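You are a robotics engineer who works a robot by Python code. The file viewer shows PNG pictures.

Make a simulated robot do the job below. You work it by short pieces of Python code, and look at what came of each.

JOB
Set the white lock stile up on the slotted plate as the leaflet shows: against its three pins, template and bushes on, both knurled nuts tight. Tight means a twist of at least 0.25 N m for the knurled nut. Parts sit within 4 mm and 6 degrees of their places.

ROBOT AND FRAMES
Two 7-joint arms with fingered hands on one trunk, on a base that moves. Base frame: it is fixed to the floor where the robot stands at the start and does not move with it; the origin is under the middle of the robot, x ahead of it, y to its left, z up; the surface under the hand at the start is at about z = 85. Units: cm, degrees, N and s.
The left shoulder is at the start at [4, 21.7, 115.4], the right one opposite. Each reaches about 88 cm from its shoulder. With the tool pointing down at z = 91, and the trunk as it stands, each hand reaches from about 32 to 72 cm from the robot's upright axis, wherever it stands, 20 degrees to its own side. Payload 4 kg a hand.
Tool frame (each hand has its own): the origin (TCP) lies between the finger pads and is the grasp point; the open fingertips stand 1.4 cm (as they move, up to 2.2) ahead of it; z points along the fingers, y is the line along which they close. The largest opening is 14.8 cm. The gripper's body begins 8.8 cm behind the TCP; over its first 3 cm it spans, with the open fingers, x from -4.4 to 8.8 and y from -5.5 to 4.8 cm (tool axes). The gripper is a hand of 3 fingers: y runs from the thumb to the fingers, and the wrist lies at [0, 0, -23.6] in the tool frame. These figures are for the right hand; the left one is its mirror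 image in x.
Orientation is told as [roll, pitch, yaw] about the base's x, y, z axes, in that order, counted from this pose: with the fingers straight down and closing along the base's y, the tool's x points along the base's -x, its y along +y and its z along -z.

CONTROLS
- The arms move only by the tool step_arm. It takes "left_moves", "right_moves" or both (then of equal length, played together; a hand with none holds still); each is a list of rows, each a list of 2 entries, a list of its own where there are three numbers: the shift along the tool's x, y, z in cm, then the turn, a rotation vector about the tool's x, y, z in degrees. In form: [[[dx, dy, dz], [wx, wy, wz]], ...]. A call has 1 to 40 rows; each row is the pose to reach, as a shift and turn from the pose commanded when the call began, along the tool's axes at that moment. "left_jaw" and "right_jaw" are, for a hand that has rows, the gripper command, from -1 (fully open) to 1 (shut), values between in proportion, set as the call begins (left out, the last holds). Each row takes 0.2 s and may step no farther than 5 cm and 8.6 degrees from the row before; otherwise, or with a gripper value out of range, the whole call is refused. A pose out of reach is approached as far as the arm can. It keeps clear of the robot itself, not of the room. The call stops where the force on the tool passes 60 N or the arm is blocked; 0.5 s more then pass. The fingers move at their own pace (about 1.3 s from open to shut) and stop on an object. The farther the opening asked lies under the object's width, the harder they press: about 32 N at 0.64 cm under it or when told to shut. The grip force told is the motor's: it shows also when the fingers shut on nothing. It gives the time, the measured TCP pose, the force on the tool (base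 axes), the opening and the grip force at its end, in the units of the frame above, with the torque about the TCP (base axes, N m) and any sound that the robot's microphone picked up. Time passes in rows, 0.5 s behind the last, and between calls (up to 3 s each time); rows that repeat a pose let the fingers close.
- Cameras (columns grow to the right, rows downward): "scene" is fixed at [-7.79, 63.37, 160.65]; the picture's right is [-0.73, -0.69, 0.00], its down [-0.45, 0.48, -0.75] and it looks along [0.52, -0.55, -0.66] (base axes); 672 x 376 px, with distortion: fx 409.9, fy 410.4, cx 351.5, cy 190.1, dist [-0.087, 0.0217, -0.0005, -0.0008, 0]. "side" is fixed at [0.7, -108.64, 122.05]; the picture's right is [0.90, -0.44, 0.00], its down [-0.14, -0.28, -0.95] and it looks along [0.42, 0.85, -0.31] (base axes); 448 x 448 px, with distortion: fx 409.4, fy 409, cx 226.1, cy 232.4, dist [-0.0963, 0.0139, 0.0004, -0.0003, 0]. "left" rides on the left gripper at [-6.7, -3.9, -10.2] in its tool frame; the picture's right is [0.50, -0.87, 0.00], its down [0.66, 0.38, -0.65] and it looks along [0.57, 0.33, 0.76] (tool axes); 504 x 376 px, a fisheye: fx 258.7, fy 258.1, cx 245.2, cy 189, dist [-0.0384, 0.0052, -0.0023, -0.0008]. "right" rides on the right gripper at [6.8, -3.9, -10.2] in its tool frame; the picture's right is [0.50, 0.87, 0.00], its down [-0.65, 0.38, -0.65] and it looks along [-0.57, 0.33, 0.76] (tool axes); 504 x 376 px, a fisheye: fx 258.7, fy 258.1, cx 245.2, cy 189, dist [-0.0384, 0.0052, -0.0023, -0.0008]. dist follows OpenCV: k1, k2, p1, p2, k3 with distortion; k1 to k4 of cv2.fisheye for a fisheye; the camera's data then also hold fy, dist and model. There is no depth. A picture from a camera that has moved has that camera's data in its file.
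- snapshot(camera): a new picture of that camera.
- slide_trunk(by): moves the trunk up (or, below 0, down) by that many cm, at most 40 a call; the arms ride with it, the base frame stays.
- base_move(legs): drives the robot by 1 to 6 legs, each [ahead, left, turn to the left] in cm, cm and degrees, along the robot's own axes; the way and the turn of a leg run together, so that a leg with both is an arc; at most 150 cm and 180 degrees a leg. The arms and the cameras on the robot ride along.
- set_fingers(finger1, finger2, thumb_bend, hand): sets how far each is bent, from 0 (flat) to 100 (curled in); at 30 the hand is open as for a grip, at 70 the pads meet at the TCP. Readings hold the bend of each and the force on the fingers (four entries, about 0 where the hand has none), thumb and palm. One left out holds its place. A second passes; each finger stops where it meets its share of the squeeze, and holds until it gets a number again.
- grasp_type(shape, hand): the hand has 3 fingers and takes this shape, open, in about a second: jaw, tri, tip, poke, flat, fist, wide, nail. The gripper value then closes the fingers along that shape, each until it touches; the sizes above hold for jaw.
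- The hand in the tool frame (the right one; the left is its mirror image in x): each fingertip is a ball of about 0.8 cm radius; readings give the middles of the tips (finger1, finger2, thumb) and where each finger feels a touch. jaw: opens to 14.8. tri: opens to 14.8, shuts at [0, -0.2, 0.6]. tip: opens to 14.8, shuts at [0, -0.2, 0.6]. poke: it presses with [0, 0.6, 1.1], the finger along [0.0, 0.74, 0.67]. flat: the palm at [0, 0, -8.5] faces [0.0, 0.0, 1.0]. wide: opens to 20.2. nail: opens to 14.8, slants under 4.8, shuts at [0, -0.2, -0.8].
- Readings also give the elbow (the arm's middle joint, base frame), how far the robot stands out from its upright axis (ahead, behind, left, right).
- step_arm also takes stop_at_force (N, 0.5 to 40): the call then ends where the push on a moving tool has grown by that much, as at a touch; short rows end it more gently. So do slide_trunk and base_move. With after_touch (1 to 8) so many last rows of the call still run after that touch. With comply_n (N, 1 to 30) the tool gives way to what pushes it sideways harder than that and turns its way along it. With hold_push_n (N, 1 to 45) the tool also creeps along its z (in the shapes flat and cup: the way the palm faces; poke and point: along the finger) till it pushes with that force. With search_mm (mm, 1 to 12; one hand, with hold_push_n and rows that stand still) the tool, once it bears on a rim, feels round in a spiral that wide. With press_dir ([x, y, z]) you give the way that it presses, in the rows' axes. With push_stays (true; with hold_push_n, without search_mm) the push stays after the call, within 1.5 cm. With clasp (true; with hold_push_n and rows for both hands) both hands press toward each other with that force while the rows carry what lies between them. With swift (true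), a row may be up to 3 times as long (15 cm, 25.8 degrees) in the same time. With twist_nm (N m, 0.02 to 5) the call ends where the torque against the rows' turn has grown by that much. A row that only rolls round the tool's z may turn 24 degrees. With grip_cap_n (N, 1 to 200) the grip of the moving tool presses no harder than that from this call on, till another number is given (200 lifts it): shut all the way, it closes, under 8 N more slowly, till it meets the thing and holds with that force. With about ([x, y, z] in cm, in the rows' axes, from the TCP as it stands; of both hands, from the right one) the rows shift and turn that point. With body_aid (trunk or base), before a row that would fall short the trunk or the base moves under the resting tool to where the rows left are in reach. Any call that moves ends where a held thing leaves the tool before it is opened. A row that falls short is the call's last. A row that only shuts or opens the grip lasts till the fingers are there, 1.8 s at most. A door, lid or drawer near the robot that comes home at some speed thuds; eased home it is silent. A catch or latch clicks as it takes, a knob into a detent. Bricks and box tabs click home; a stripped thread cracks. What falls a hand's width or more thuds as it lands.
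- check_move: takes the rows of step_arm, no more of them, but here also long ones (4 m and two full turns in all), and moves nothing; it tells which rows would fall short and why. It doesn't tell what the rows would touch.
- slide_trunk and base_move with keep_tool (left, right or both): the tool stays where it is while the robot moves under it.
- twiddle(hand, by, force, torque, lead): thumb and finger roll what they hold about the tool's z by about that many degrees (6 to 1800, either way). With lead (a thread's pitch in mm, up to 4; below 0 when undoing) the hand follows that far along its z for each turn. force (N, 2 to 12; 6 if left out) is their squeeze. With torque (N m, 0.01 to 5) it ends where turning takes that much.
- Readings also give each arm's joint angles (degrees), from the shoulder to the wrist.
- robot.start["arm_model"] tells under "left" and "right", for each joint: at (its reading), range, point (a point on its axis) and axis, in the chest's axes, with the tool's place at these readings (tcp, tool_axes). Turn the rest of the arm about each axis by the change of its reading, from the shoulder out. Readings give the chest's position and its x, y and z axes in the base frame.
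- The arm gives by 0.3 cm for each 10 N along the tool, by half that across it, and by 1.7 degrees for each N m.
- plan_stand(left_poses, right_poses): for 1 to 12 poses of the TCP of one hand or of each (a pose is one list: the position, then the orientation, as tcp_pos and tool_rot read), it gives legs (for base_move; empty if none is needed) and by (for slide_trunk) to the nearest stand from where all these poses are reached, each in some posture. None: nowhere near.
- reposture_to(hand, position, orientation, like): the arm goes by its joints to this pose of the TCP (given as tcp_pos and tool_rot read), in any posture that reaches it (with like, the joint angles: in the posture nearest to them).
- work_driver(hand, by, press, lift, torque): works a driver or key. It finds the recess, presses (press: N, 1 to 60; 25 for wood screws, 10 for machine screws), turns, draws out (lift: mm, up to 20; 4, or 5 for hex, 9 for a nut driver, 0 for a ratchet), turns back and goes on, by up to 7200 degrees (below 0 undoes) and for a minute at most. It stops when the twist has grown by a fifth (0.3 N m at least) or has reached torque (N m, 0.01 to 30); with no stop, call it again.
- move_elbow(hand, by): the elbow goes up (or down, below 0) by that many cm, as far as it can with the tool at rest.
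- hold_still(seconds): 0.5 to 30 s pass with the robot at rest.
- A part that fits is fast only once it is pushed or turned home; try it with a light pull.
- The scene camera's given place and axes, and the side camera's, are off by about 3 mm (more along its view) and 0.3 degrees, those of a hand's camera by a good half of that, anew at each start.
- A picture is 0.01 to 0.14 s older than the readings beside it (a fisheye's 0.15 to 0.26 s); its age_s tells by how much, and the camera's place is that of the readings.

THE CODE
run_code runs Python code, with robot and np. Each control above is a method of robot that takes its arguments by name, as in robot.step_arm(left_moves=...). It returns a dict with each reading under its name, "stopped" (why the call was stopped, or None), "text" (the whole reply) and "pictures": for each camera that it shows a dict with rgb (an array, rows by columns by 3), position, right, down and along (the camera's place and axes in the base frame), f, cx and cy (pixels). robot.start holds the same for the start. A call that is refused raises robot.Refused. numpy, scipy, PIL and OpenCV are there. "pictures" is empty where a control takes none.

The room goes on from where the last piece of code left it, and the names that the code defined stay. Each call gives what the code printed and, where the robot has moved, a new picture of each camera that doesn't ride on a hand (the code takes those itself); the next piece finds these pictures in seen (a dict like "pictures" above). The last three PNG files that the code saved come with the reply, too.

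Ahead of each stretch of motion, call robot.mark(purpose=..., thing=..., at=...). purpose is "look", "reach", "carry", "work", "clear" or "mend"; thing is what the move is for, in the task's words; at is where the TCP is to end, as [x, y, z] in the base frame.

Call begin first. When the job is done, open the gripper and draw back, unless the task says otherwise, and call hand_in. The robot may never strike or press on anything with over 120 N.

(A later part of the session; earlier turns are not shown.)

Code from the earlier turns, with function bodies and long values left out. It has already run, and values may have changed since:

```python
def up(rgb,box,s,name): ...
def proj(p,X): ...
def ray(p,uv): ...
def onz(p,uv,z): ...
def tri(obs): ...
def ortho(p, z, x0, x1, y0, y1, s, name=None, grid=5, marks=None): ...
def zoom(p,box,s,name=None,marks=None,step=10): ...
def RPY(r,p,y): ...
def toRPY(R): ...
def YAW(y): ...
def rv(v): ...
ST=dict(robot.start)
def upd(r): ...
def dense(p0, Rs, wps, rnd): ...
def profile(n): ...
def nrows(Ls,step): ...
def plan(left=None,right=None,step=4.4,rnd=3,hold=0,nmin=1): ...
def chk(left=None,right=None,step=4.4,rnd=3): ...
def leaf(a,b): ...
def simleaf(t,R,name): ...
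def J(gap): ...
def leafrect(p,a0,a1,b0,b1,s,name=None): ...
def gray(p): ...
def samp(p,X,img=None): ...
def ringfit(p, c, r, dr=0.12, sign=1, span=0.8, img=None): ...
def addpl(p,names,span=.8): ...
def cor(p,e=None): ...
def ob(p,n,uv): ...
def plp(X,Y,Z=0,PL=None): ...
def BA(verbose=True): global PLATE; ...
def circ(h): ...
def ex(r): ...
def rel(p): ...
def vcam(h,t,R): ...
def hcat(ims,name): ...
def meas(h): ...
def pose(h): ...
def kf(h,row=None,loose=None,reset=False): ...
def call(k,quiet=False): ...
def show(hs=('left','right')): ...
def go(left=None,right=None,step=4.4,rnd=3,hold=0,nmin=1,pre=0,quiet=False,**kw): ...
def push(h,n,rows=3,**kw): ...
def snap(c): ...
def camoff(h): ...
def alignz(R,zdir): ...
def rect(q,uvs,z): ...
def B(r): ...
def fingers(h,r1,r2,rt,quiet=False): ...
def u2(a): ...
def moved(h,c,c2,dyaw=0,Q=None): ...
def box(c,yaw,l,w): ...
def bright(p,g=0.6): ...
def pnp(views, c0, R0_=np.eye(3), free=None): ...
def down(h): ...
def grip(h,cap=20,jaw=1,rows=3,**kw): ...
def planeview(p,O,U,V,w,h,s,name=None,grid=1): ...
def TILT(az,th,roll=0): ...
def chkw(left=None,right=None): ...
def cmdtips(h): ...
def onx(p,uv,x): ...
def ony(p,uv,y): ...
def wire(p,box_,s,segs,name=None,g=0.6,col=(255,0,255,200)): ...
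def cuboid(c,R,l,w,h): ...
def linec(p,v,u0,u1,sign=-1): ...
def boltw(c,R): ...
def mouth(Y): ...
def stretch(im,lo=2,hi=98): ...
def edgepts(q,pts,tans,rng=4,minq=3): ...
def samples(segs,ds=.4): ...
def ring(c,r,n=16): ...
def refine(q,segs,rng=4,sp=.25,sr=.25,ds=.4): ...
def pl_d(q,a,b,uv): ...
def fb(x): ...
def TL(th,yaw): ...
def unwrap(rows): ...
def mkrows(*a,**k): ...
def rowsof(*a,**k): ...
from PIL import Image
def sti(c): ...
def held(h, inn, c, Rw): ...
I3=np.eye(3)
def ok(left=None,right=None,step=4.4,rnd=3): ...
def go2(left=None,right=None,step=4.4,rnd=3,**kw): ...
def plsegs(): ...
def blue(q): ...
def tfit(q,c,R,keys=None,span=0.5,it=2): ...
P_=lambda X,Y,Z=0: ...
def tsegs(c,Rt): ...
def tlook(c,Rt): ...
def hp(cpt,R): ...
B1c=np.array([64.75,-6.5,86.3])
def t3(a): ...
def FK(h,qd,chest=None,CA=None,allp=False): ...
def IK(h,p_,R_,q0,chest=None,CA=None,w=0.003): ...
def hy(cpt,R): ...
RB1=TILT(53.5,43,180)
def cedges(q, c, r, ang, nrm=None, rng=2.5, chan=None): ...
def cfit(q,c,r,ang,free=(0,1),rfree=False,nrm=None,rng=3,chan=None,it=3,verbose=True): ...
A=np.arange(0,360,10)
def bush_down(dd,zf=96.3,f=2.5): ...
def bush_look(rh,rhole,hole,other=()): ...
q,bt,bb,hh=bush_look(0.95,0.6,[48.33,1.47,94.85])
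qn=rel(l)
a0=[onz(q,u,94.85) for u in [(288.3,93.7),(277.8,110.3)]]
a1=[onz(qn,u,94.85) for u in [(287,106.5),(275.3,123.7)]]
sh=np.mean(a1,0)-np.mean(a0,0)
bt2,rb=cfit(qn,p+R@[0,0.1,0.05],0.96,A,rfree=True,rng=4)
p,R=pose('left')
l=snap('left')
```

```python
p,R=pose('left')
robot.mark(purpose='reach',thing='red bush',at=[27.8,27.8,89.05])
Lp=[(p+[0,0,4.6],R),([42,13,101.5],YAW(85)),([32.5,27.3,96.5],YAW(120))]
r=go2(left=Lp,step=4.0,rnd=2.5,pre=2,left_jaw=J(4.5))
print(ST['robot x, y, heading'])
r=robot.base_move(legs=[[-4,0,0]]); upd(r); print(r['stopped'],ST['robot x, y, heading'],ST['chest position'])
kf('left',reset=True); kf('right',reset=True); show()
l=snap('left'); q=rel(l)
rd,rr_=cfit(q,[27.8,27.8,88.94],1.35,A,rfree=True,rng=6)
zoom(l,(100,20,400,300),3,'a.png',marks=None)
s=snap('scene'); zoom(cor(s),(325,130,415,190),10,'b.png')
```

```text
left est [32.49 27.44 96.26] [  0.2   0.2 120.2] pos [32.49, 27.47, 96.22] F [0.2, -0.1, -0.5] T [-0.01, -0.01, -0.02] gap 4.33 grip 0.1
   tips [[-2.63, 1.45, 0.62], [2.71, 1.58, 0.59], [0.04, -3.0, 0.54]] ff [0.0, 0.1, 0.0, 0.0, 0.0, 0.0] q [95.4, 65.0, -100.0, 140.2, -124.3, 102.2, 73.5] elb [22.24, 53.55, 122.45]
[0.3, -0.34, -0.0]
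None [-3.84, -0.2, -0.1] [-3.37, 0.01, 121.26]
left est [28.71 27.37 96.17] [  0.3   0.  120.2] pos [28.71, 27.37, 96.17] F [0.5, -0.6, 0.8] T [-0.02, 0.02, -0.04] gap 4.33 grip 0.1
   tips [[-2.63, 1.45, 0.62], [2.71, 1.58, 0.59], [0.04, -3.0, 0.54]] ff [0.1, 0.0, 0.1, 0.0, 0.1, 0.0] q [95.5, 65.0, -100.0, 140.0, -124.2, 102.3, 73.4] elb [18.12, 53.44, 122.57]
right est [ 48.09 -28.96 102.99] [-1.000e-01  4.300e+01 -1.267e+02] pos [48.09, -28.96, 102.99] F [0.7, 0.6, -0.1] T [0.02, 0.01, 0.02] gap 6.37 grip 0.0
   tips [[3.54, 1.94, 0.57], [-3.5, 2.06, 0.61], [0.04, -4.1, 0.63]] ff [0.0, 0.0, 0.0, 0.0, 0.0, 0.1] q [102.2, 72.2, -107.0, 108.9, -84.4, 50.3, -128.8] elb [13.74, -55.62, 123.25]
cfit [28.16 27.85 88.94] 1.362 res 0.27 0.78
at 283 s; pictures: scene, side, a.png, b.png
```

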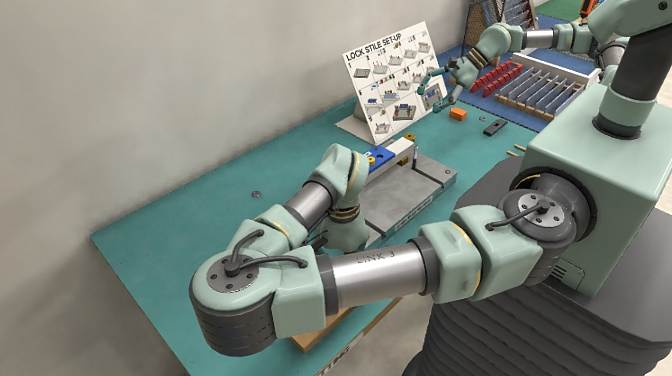

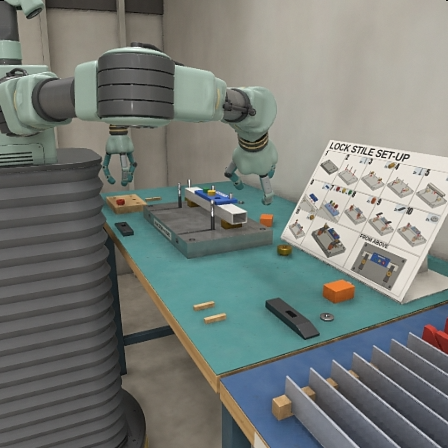

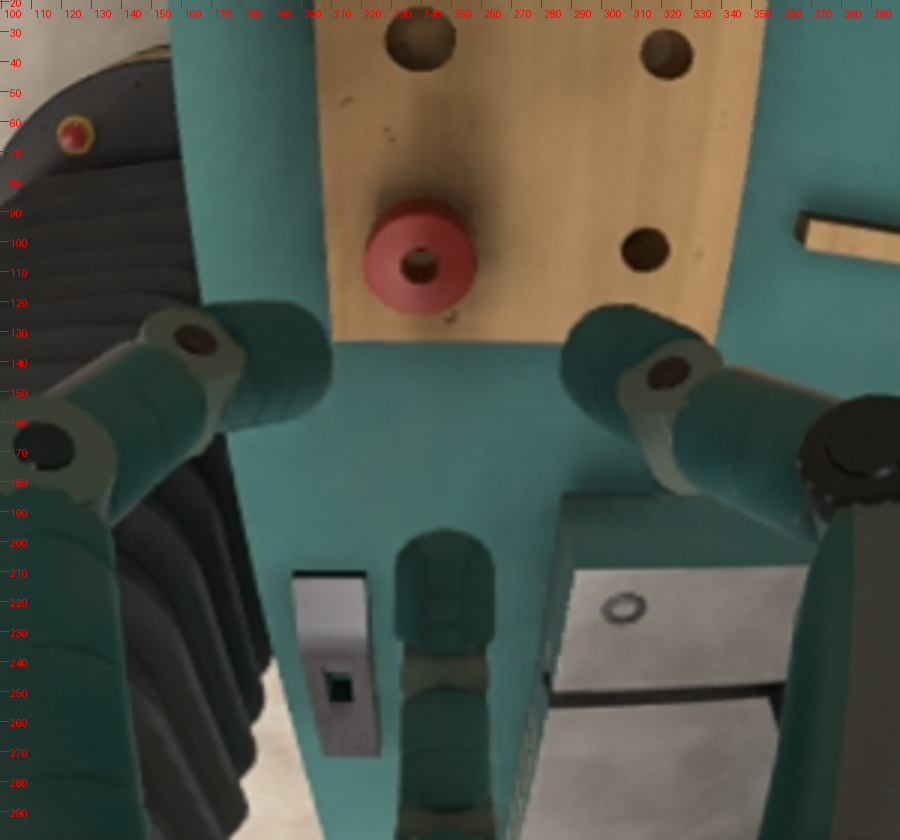

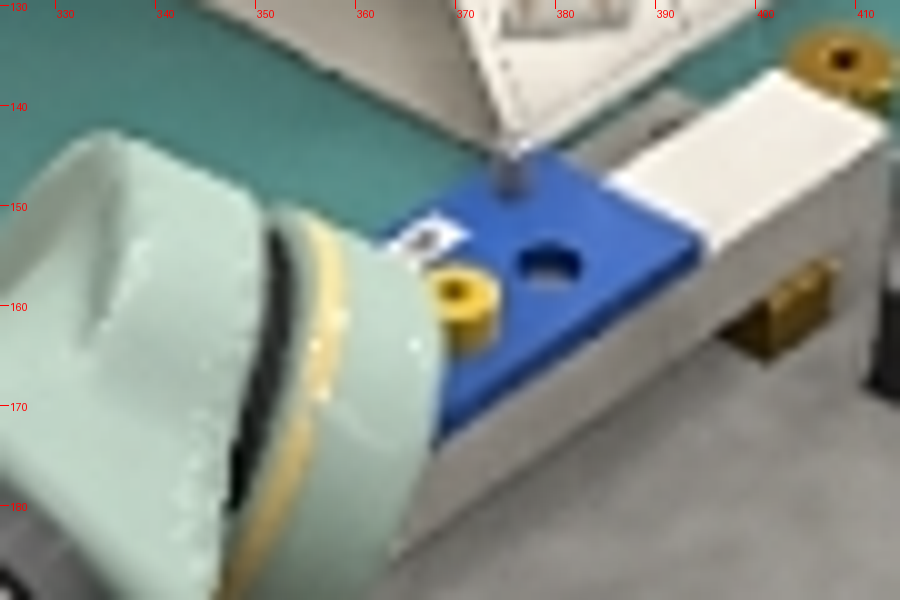

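```python
Lp=[([rd[0],rd[1]+0.05,92],YAW(120)),([rd[0],rd[1]+0.05,89.1],YAW(120))]
r=go2(left=Lp,step=2.2,rnd=1)
l=snap('left'); q=rel(l); p,R=pose('left')
g_,rg_=cfit(q,[rd[0],rd[1],88.94],1.35,A,rfree=True,rng=5); e=R.T@(g_-p); print(e)
pc=p+R@np.array([e[0]-0.05,e[1]-0.08,0])
r=go(left=[(pc,R)],left_jaw=1,grip_cap_n=12,hold=5)
l=snap('left'); q=rel(l); p,R=pose('left')
g_,rg_=cfit(q,[g_[0],g_[1],88.94],1.35,A,rfree=True,rng=5); e=R.T@(g_-p); print(e)
zoom(l,(170,65,330,225),5,'a.png')
```

```text
left est [28.03 27.95 89.08] [1.000e-01 0.000e+00 1.201e+02] pos [27.91, 27.99, 89.06] F [0.1, 0.6, 0.2] T [-0.02, 0.02, -0.01] gap 4.33 grip 0.0
   tips [[-2.63, 1.45, 0.62], [2.71, 1.58, 0.59], [0.04, -3.0, 0.54]] ff [0.0, 0.0, 0.0, 0.0, 0.1, 0.0] q [84.4, 65.1, -104.1, 138.7, -134.7, 94.8, 77.2] elb [17.85, 53.49, 118.8]
cfit [28.02 28.13 88.94] 1.332 res 0.22 0.99
[-0.15873921 -0.09104861  0.13819408]
   left_mean force [-0.09, -0.19, 0.36]
   left_touch [[-1.35, 0.69, 0.59], [1.2, 0.86, 0.65], [0.01, -1.15, 0.57]]
   right_mean force [-0.05, -0.13, 0.0]
left est [28.08 28.19 89.04] [1.000e-01 0.000e+00 1.201e+02] pos [28.11, 28.15, 88.97] F [0.1, -0.6, -0.8] T [0.03, 0.01, 0.02] gap 2.23 grip 12.5
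   tips [[-1.69, 1.0, 0.69], [1.69, 0.98, 0.57], [0.01, -1.77, 0.64]] ff [11.0, 10.8, 0.0, 0.0, 10.9, 0.0] q [84.3, 65.5, -104.2, 138.3, -134.6, 94.4, 76.5] elb [17.74, 53.57, 118.85]
cfit [28.02 27.94 88.94] 1.386 res 0.3 0.87
[0.1798014  0.18330061 0.09879641]
at 286 s; pictures: scene, side, a.png
```

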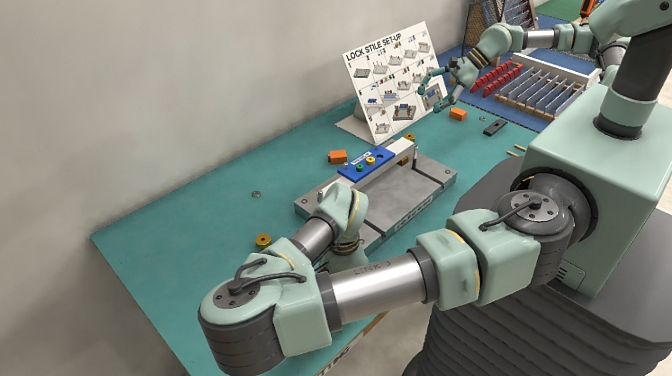

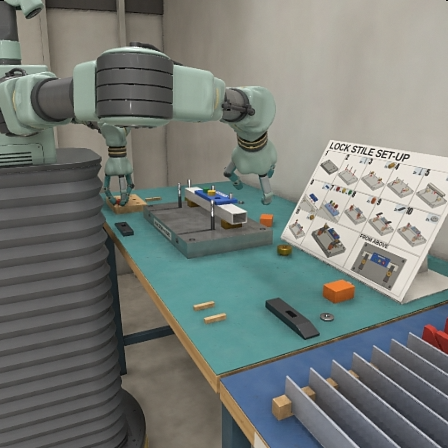

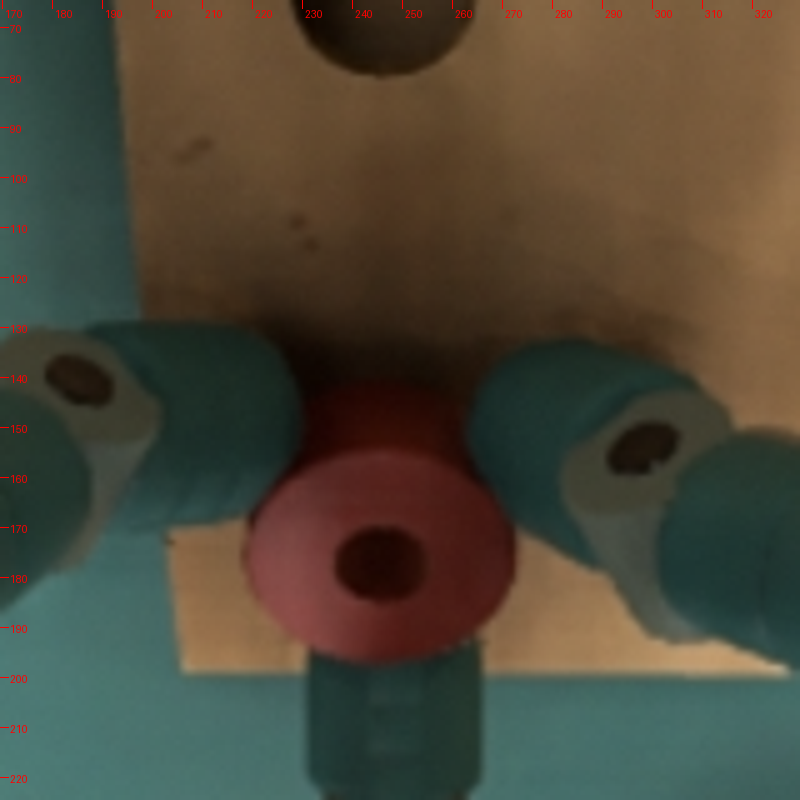

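```python
robot.mark(purpose='carry',thing='red bush',at=[48.4,-6.5,96.5])
p,R=pose('left')
Lp=[(p+[0,0,4.0],R),([32,23,99.5],YAW(120)),([42,5,102],YAW(120)),([48.0,-5.6,101],YAW(120)),([48.5,-6.45,98.3],YAW(120))]
r=go2(left=Lp,step=3.6,rnd=2)
l=snap('left'); q=rel(l); p,R=pose('left')
bt,rb=cfit(q,p+R@[0,0.1,0.0],1.35,A,rfree=True,rng=4)
bt3,_=cfit(q,bt,1.35,A,free=(0,1,2))
bb,_=cfit(q,bt-[0,0,1.55],rb,np.arange(60,121,5))
hh,_=cfit(q,[48.45,-6.5,94.85],1.0,np.arange(25,156,8),chan=blue(q),rng=5)
yt,ry=cfit(q,[48.45,-2.5,96.42],1.15,A,rfree=True,rng=6)
gt,rg=cfit(q,[48.45,1.5,96.42],0.95,A,rfree=True,rng=6)
sg=ring(bt,rb,24)+ring(bb,rb,24)+ring(hh,1.0,24)+ring(yt,ry,24)+ring(gt,rg,24)
wire(q,(180,5,320,225),4.5,sg,'a.png')
print(R.T@(bt-p),R.T@(bt3-p))
```

```text
left_touch [[-1.2, 0.71, 0.58], [1.2, 0.81, 0.59], [-0.01, -1.2, 0.64]]
left est [48.4  -6.45 98.41] [-3.000e-01 -1.000e-01  1.199e+02] pos [48.36, -6.45, 98.46] F [0.2, 0.2, -0.4] T [-0.02, 0.0, 0.02] gap 2.17 grip 12.1
   tips [[-1.69, 1.0, 0.69], [1.69, 0.98, 0.57], [-0.03, -1.72, 0.46]] ff [11.5, 10.7, 0.0, 0.1, 9.9, 0.0] q [94.6, 0.9, -95.5, 74.0, -117.2, 104.0, 69.8] elb [36.55, 19.39, 124.14]
cfit [48.32 -6.61 98.41] 1.356 res 0.28 0.85
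cfit [48.32 -6.58 98.46] 1.35 res 0.26 0.87
cfit [48.33 -6.73 96.86] 1.356 res 0.11 0.37
cfit [48.44 -6.35 94.85] 1.0 res 0.07 0.69
cfit [48.37 -2.29 96.42] 1.154 res 0.16 0.86
cfit [48.38  1.65 96.42] 0.972 res 0.18 1.08
[ 0.09995783  0.14980603 -0.00044228] [ 0.07025968  0.13224387 -0.04401127]
at 290 s; pictures: scene, side, a.png
```

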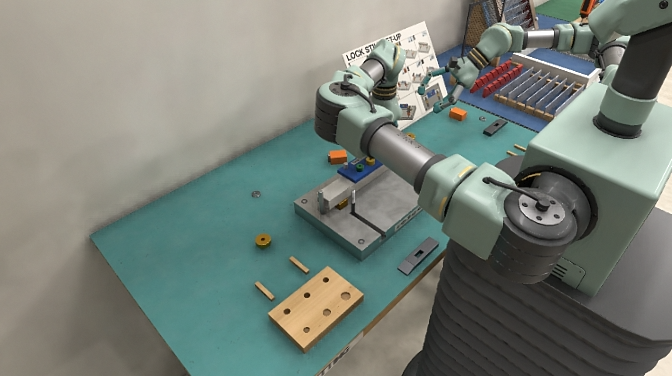

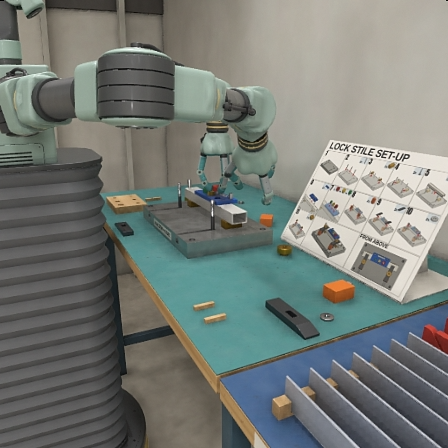

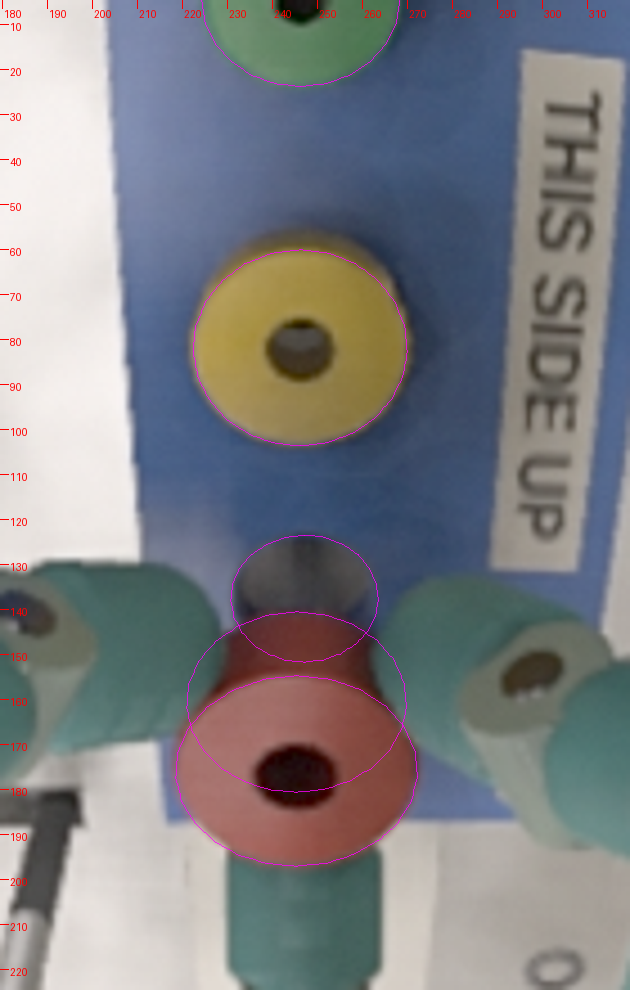

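```python
l=bush_down([0.11,0.24],zf=96.25)
```

```text
STOPPED stopped in row 10 (left hand): the force on the tool changed by as much as was asked; the commanded pose now l
   left_touch [[-1.23, 0.84, 0.58], [1.17, 0.87, 0.6], [0.03, -1.18, 0.58]]
left est [48.48 -6.25 97.01] [-4.000e-01 -1.000e-01  1.199e+02] pos [48.49, -6.2, 97.02] F [0.8, 1.1, -0.2] T [0.01, -0.03, -0.02] gap 2.22 grip 11.6
   tips [[-1.66, 1.11, 0.53], [1.69, 0.98, 0.57], [-0.03, -1.72, 0.46]] ff [12.5, 12.3, 0.1, 0.0, 10.2, 0.0] q [93.2, 1.3, -96.1, 74.0, -117.8, 102.7, 70.1] elb [36.88, 19.6, 123.37]
at 293 s; pictures: scene, side, a.png
```

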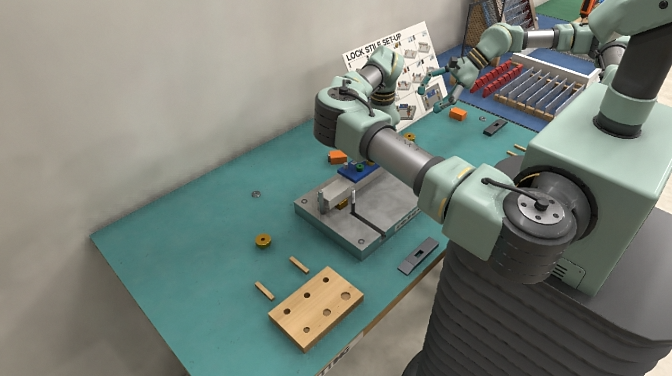

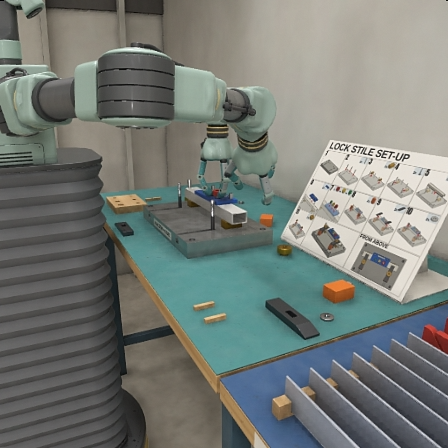

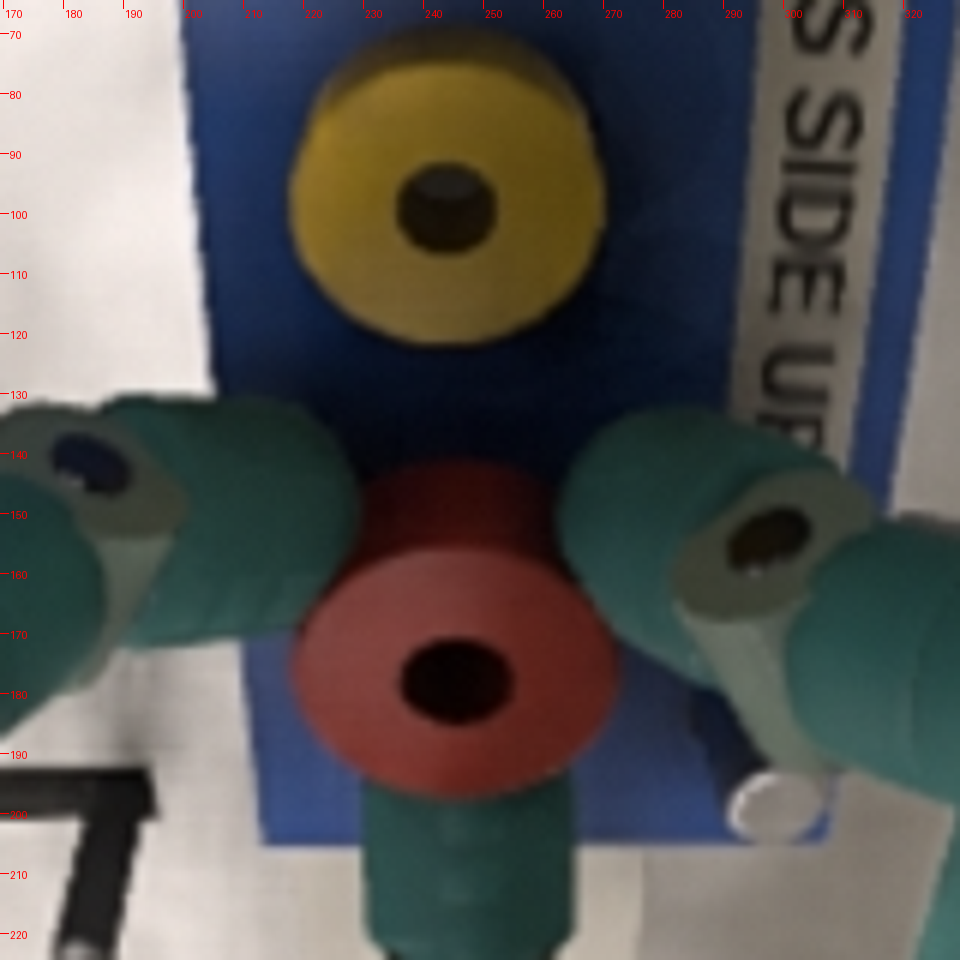

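```python
qn=rel(l); p,R=pose('left')
bt2,_=cfit(qn,p+R@[0.1,0.15,-0.05],1.35,A,free=(0,1,2))
bt4,_=cfit(qn,p+R@[0.1,0.15,-0.05],1.35,A,rfree=True)
yt2,_=cfit(qn,[48.4,-2.3,96.42],1.15,A,rfree=True,rng=5)
yt3,_=cfit(qn,yt2,1.15,A,free=(0,1,2))
bb2,_=cfit(qn,bt2-[0,0,1.4],1.35,np.arange(60,121,5))
print([onz(qn,u,94.85).round(2) for u in [(213.3,205.3),(307.5,205.5)]],[onz(q,u,94.85).round(2) for u in [(216,187),(300,187)]])
```

```text
cfit [48.42 -6.47 97.02] 1.35 res 0.24 0.88
cfit [48.42 -6.43 97.06] 1.344 res 0.24 0.88
cfit [48.35 -2.47 96.42] 1.15 res 0.2 0.86
cfit [48.35 -2.47 96.42] 1.15 res 0.19 0.86
cfit [48.43 -6.48 95.62] 1.35 res 0.14 0.26
[array([ 46.24, -10.51,  94.85]), array([ 52.67, -10.59,  94.85])] [array([ 46.26, -10.28,  94.85]), array([ 52.22, -10.3 ,  94.85])]
at 293 s; pictures: none, as the robot has not moved
```

```python
p,R=pose('left')
r=go(left=[(p+[0.0,-0.13,0],R)],step=0.06,hold=6,hold_push_n=2.5)
l=snap('left'); zoom(l,(170,65,330,225),5,'a.png')
```

```text
left_mean force [-0.3, -0.06, -0.42]
   left_touch [[-1.25, 0.74, 0.52], [1.37, 0.98, 0.7], [-0.03, -1.24, 0.63]]
   right_mean force [0.15, 0.03, 0.03]
left est [48.47 -6.34 96.33] [-4.000e-01 -1.000e-01  1.199e+02] pos [48.44, -6.25, 96.33] F [0.7, 0.8, 2.5] T [-0.03, -0.01, 0.0] gap 2.22 grip 11.7
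   tips [[-1.67, 1.0, 0.64], [1.69, 0.98, 0.57], [-0.03, -1.72, 0.46]] ff [13.4, 14.3, 0.0, 0.0, 10.5, 0.1] q [92.5, 1.1, -96.2, 73.8, -118.1, 102.1, 70.4] elb [36.53, 19.44, 122.71]
at 295 s; pictures: scene, side, a.png
```

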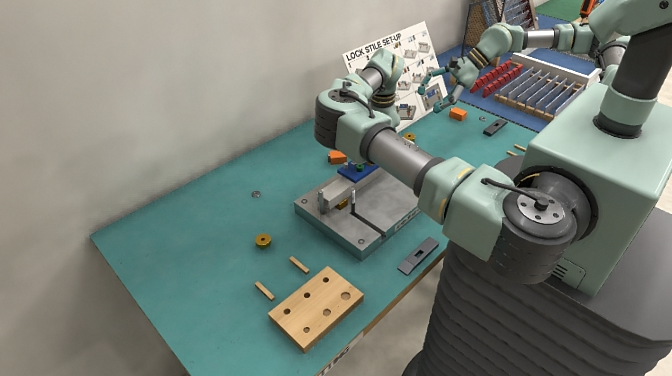

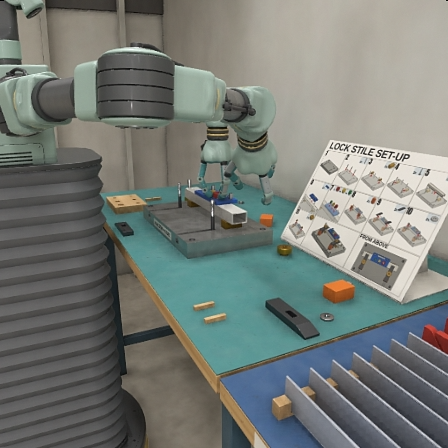

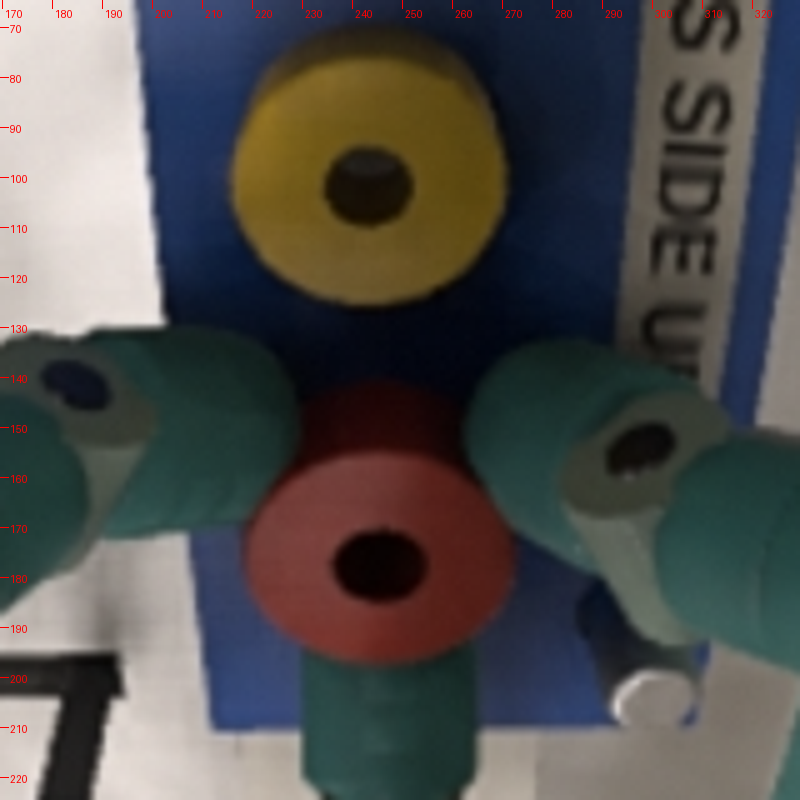

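```python
p,R=pose('left')
def hyc(cpt,R,cy): return (np.array(cpt,float)-R@np.array([0,cy,0.6]),R)
gB1=hyc(np.r_[(B1c-1.0*t3(53.5))[:2]+[0.15,0],86.95],RB1,-2.5)
print(gB1[0])
Lp=[(p+[0,0,5],R),([46,10,102.5],YAW(108)),([42,27,101],YAW(90))]
hov=(gB1[0]+[-0.8,-1.0,6.0],RB1)
Rp=[([52,-25,103],RB1),([60,-16,100],RB1),hov]
robot.mark(purpose='reach',thing='orange heel block',at=[float(x) for x in gB1[0]])
print(ok(right=Rp+[gB1]))
r=go2(left=Lp,right=Rp,step=3.4,rnd=2.5,pre=2,left_jaw=J(4.8))
fingers('right',1.2,1.2,5.8)
rr=snap('right'); Image.fromarray(rr['rgb']).resize((1008,752),Image.LANCZOS).save('r.png')
s=snap('scene'); zoom(cor(s),(310,120,430,200),8,'b.png')
```

```text
[66.07141847 -9.11985126 87.38881222]
True
left est [ 42.01  26.94 100.91] [-0.   0.5 90.3] pos [42.01, 26.92, 100.89] F [-0.4, 0.1, 0.1] T [0.01, -0.02, 0.02] gap 4.91 grip 0.1
   tips [[-2.78, 1.58, 0.56], [2.72, 1.64, 0.58], [-0.03, -3.2, 0.52]] ff [0.0, 0.0, 0.0, 0.1, 0.0, 0.0] q [104.8, 52.5, -103.6, 111.4, -114.1, 102.1, 25.9] elb [23.81, 48.68, 126.84]
right est [ 65.22 -10.24  93.52] [   0.2   43.1 -126.6] pos [65.2, -10.3, 93.58] F [0.2, 0.7, 0.2] T [-0.02, -0.02, 0.05] gap 6.37 grip 0.0
   tips [[3.54, 1.94, 0.57], [-3.5, 2.06, 0.61], [0.04, -4.1, 0.63]] ff [0.1, 0.0, 0.1, 0.0, 0.0, 0.1] q [86.1, 31.4, -102.8, 71.3, -82.3, 38.8, -123.4] elb [32.78, -38.13, 118.62]
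   left_mean force [0.08, -0.03, 0.05]
   right_mean force [-0.02, 0.34, 0.33]
right est [ 65.22 -10.24  93.52] [   0.2   43.1 -126.6] pos [65.2, -10.31, 93.57] F [0.6, 0.5, -1.0] T [0.01, -0.02, 0.02] gap 5.73 grip 0.1
   tips [[2.0, 1.2, 0.82], [-2.06, 1.21, 0.74], [0.08, -5.81, 0.61]] ff [0.0, 0.0, 0.0, 0.0, 0.0, 0.0] q [86.1, 31.4, -102.8, 71.3, -82.3, 38.8, -123.4] elb [32.78, -38.13, 118.62]
at 301 s; pictures: scene, side, r.png, b.png
```

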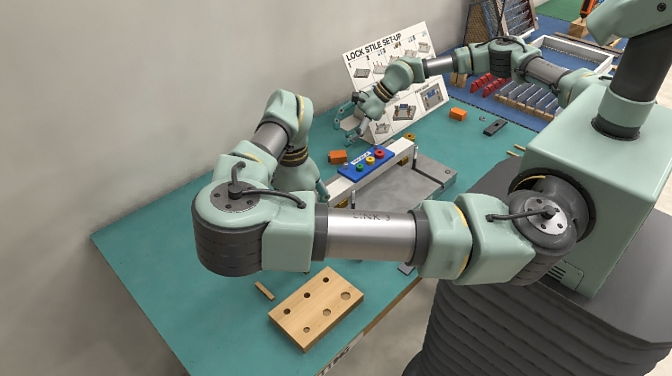

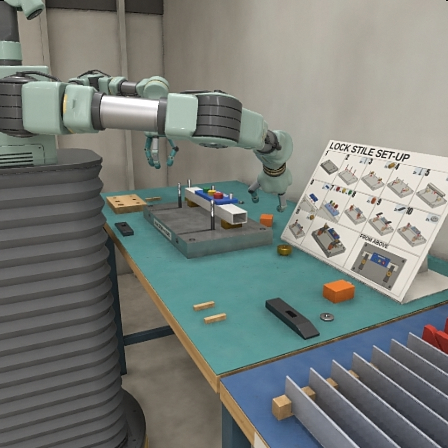

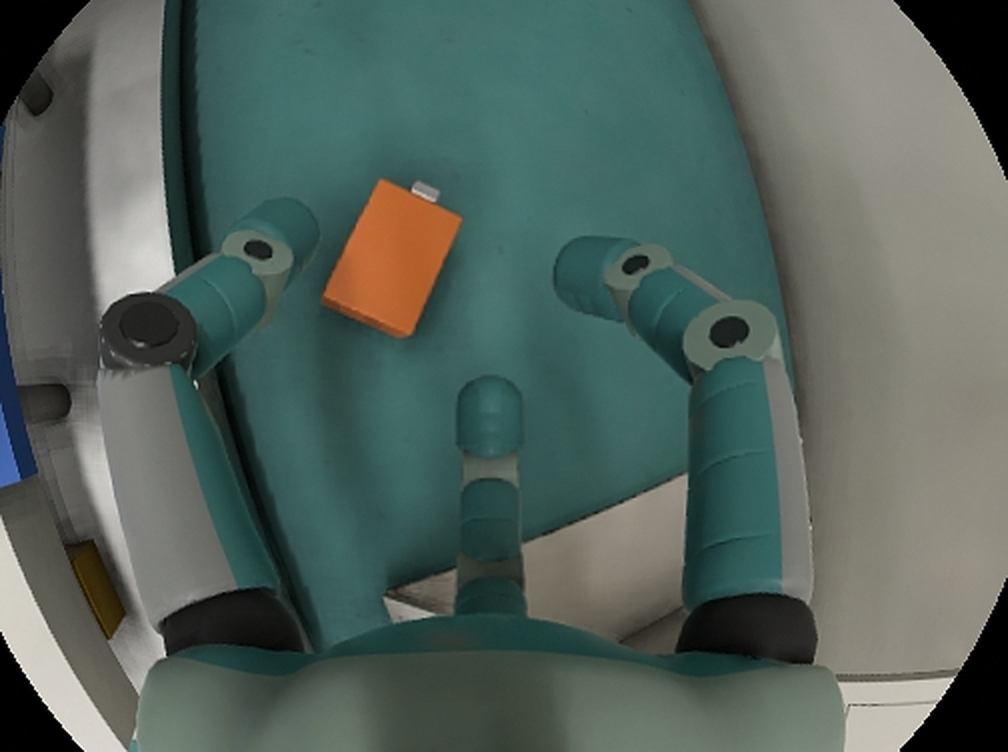

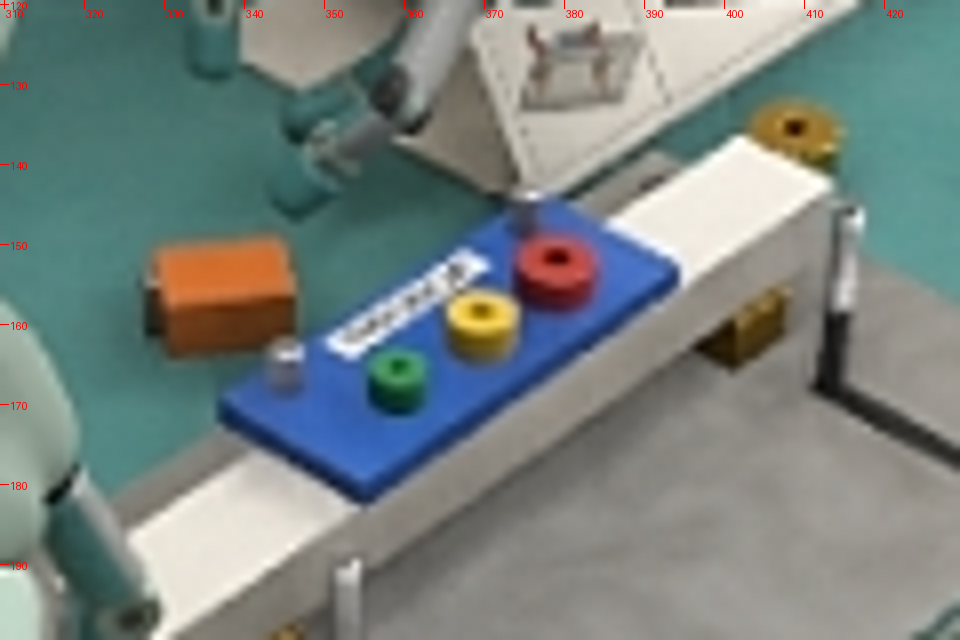

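```python
rr=snap('right'); q=rel(rr)
zoom(q,(145,75,250,180),9,'a.png')
print(rect(q,[(190,89.5),(231,108.5),(205.5,166.5),(161,147.5)],87.55))
Image.fromarray(rr['rgb']).resize((756,564),Image.LANCZOS).save('r.png')
```

```text
z 87.55 ctr [64.62 -6.49 87.55] len [3.47, 4.88, 3.52, 4.87] ang [-35.9, -126.8, 143.8, 52.7]
[[64.68765381 -3.52903201 87.55      ]
 [67.49912992 -5.56584158 87.55      ]
 [64.57564756 -9.4780401  87.55      ]
 [61.73444511 -7.4001945  87.55      ]]
at 301 s; pictures: a.png, r.png
```

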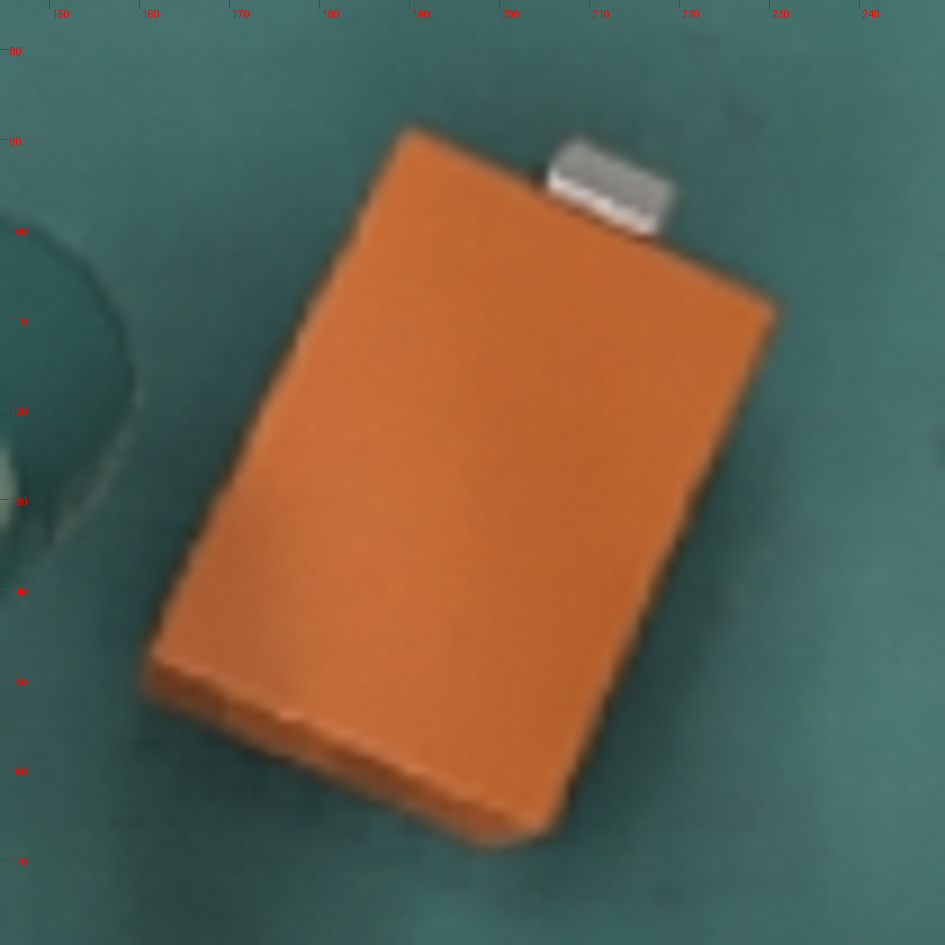

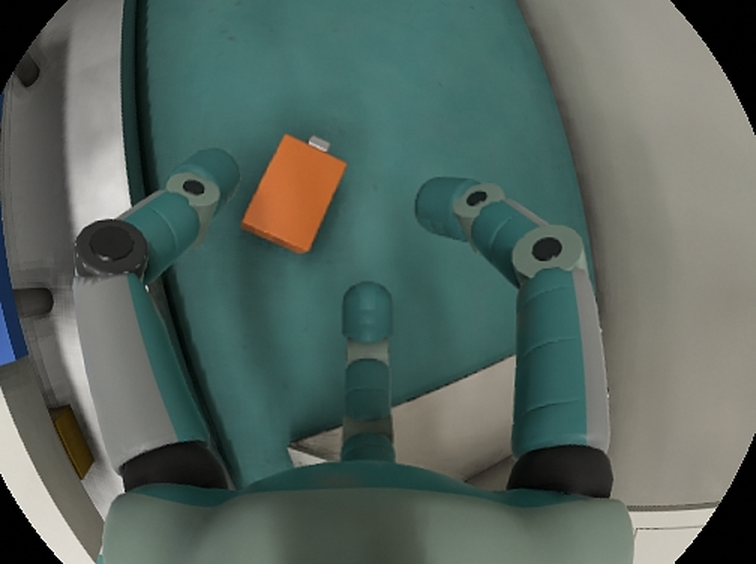

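```python
B1c=np.array([64.63,-6.46,86.2])
gB1=hyc(np.r_[(B1c-1.0*t3(53.5))[:2],86.85],RB1,-2.5)
r=go2(right=[(gB1[0]+[0,0,3.6],RB1),(gB1[0]+[0,0,1.5],RB1)],step=1.4,rnd=1)
print(ST['right_fingertips'])
if ST['right_fingertips'][1][1]<0.85:
    r=go(right=[gB1],step=0.4,stop_at_force=3)
rr=snap('right'); Image.fromarray(rr['rgb']).resize((1008,752),Image.LANCZOS).save('r.png')
```

```text
right est [65.87 -9.04 88.75] [ 1.000e-01  4.300e+01 -1.265e+02] pos [65.96, -8.99, 88.69] F [-0.3, -0.3, 0.1] T [-0.01, 0.0, 0.02] gap 4.98 grip 0.1
   tips [[1.16, 0.61, 0.59], [-1.2, 0.67, 0.61], [0.08, -5.81, 0.61]] ff [0.0, 0.0, 0.0, 0.0, 0.0, 0.1] q [80.4, 27.7, -101.3, 65.2, -81.5, 36.2, -126.8] elb [33.11, -36.22, 114.96]
[[1.16, 0.61, 0.59], [-1.2, 0.67, 0.61], [0.08, -5.81, 0.61]]
right est [65.81 -9.07 87.3 ] [   0.    43.  -126.4] pos [65.83, -9.04, 87.31] F [-0.7, 0.3, -0.3] T [0.03, 0.01, 0.01] gap 4.98 grip 0.0
   tips [[1.16, 0.61, 0.59], [-1.2, 0.67, 0.61], [0.08, -5.81, 0.61]] ff [0.0, 0.0, 0.0, 0.1, 0.1, 0.1] q [78.4, 27.1, -100.2, 63.3, -80.5, 36.2, -129.9] elb [33.14, -35.79, 113.88]
at 305 s; pictures: scene, side, r.png
```

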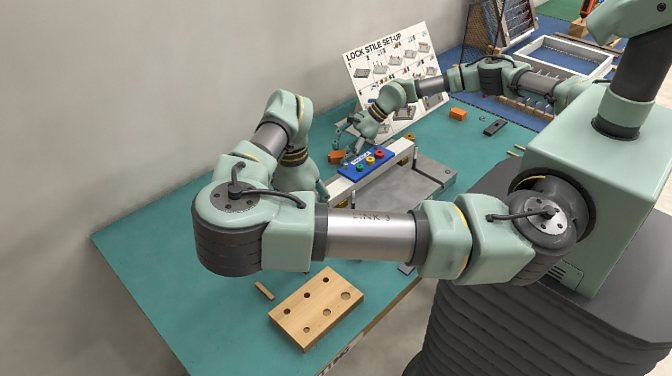

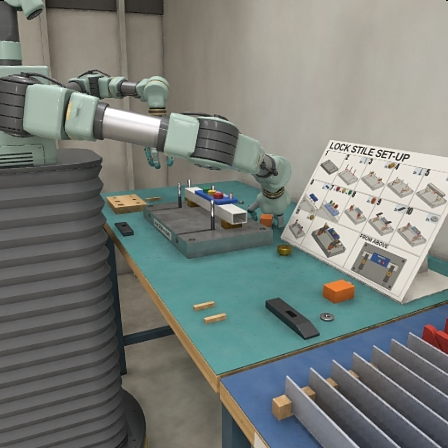

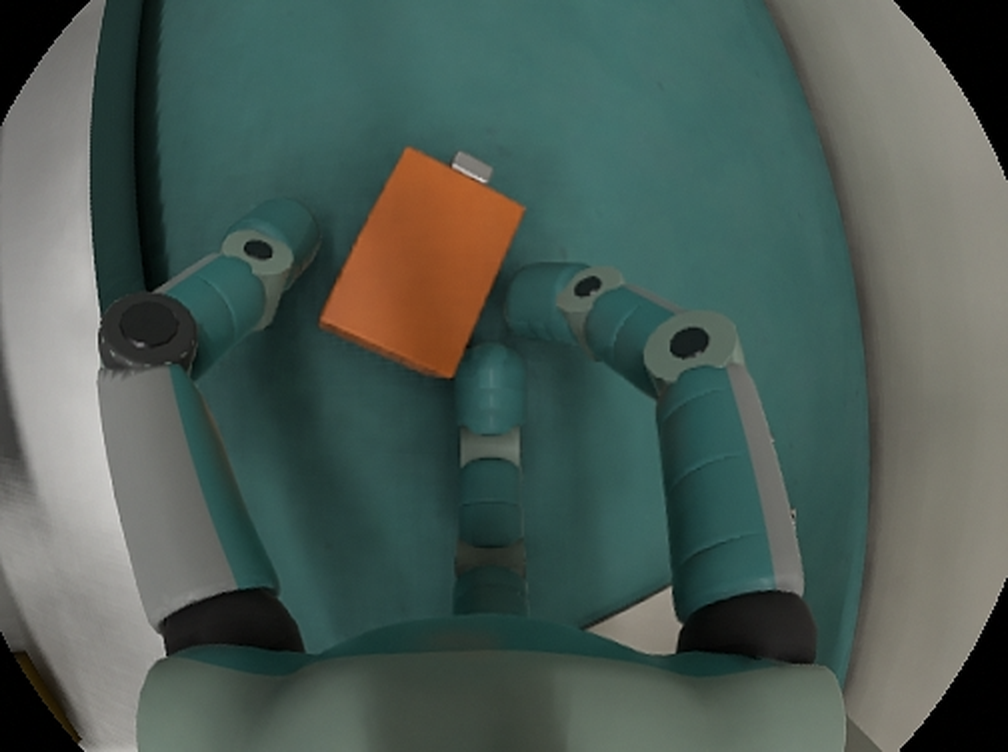

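```python
p,R=pose('right')
pc=p+0.15*t3(53.5)+0.25*t3(143.5)+[0,0,-0.2]
r=go(right=[(pc,R)],right_jaw=1,grip_cap_n=18,step=0.15,hold=6)
rr=snap('right'); Image.fromarray(rr['rgb']).resize((1008,752),Image.LANCZOS).save('r.png')
```

```text
left_mean force [0.04, 0.05, 0.05]
   right_mean force [0.65, -0.38, 0.45]
   right_touch [None, None, [-0.01, -3.92, 0.62]]
right est [65.7  -8.78 87.06] [ 1.000e-01  4.300e+01 -1.262e+02] pos [65.72, -8.72, 86.97] F [0.3, 0.1, 0.0] T [-0.04, -0.02, -0.03] gap 3.2 grip 18.2
   tips [[0.51, 0.14, 0.72], [-0.65, 0.19, 0.57], [-0.04, -4.39, 0.63]] ff [0.0, 0.0, 0.1, 0.0, 17.0, 0.1] q [78.3, 27.0, -100.6, 63.8, -81.0, 35.5, -128.9] elb [33.12, -35.79, 113.85]
at 307 s; pictures: scene, side, r.png
```

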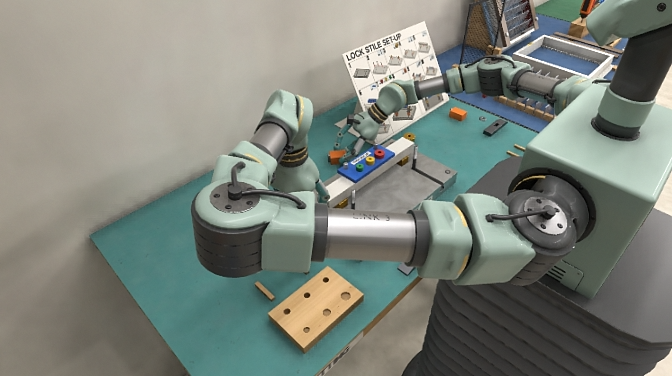

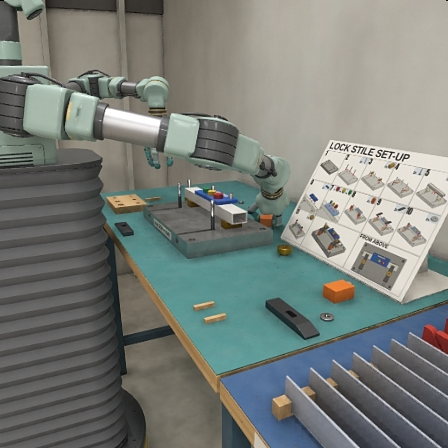

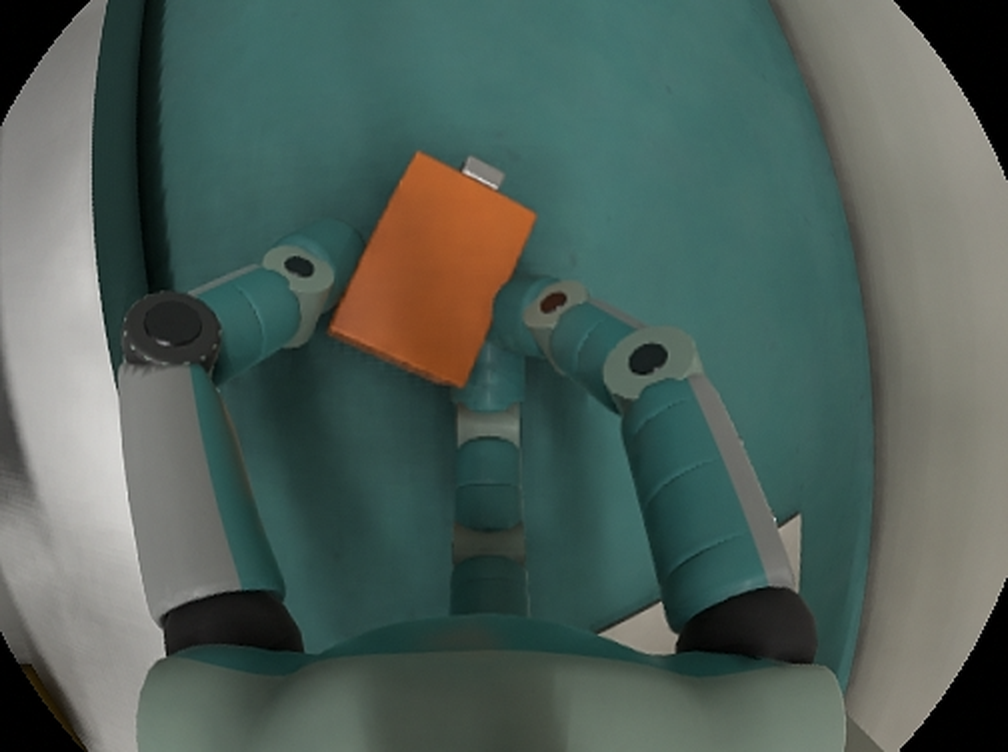

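```python
q=rel(rr); p,R=pose('right')
uv=[(208.7,75.7),(268.5,106.7),(232.7,192.3),(164.7,164.5)]
zoom(q,(155,65,280,205),7,'a.png',marks=None)
print(rect(q,uv,87.45))
def bsegs(c,Rb,ten=True):
    # c = middle of the bottom face, Rb = block axes (z up when placed)
    sg=cuboid(c,Rb,2.5,3.55,5.0)
    if ten: sg+=cuboid(c-0.55*Rb[:,2],Rb,2.0,1.1,0.55)
    return sg
pts=np.array([onz(q,u,87.45) for u in uv]); tt=(pts[0]+pts[1]-pts[2]-pts[3]); tt/=np.linalg.norm(tt)
Zb=-tt; Xb=np.array([0,0,-1.]); Yb=np.cross(Zb,Xb); Rb=np.c_[Xb,Yb,Zb]
cb=pts.mean(0)+2.5*tt-[0,0,1.25]
B_in=(R.T@(cb-p),R.T@Rb); print(B_in[0].round(2),B_in[1].round(2))
P=held('right',B_in,[37.73,-14.96,88.85],I3); print(P[0].round(2),P[1].round(2)); print(TILT(0,47,0).round(2))
wire(q,(155,65,280,205),7,bsegs(cb,Rb),'a.png')
```

```text
z 87.45 ctr [64.79 -6.58 87.45] len [3.54, 4.9, 3.55, 4.96] ang [-36.4, -127.0, 144.6, 53.0]
[[64.85325925 -3.56266508 87.45      ]
 [67.70176144 -5.66310297 87.45      ]
 [64.75306427 -9.5809142  87.45      ]
 [61.8642443  -7.52451764 87.45      ]]
[ 2.14 -2.    3.17] [[-0.68 -0.01 -0.73]
 [-0.    1.   -0.01]
 [ 0.73 -0.01 -0.68]]
[ 36.87 -12.91  92.55] [[-0.68 -0.    0.73]
 [-0.01  1.   -0.01]
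 [-0.73 -0.01 -0.68]]
[[-0.68  0.    0.73]
 [ 0.    1.    0.  ]
 [-0.73  0.   -0.68]]
at 307 s; pictures: a.png
```

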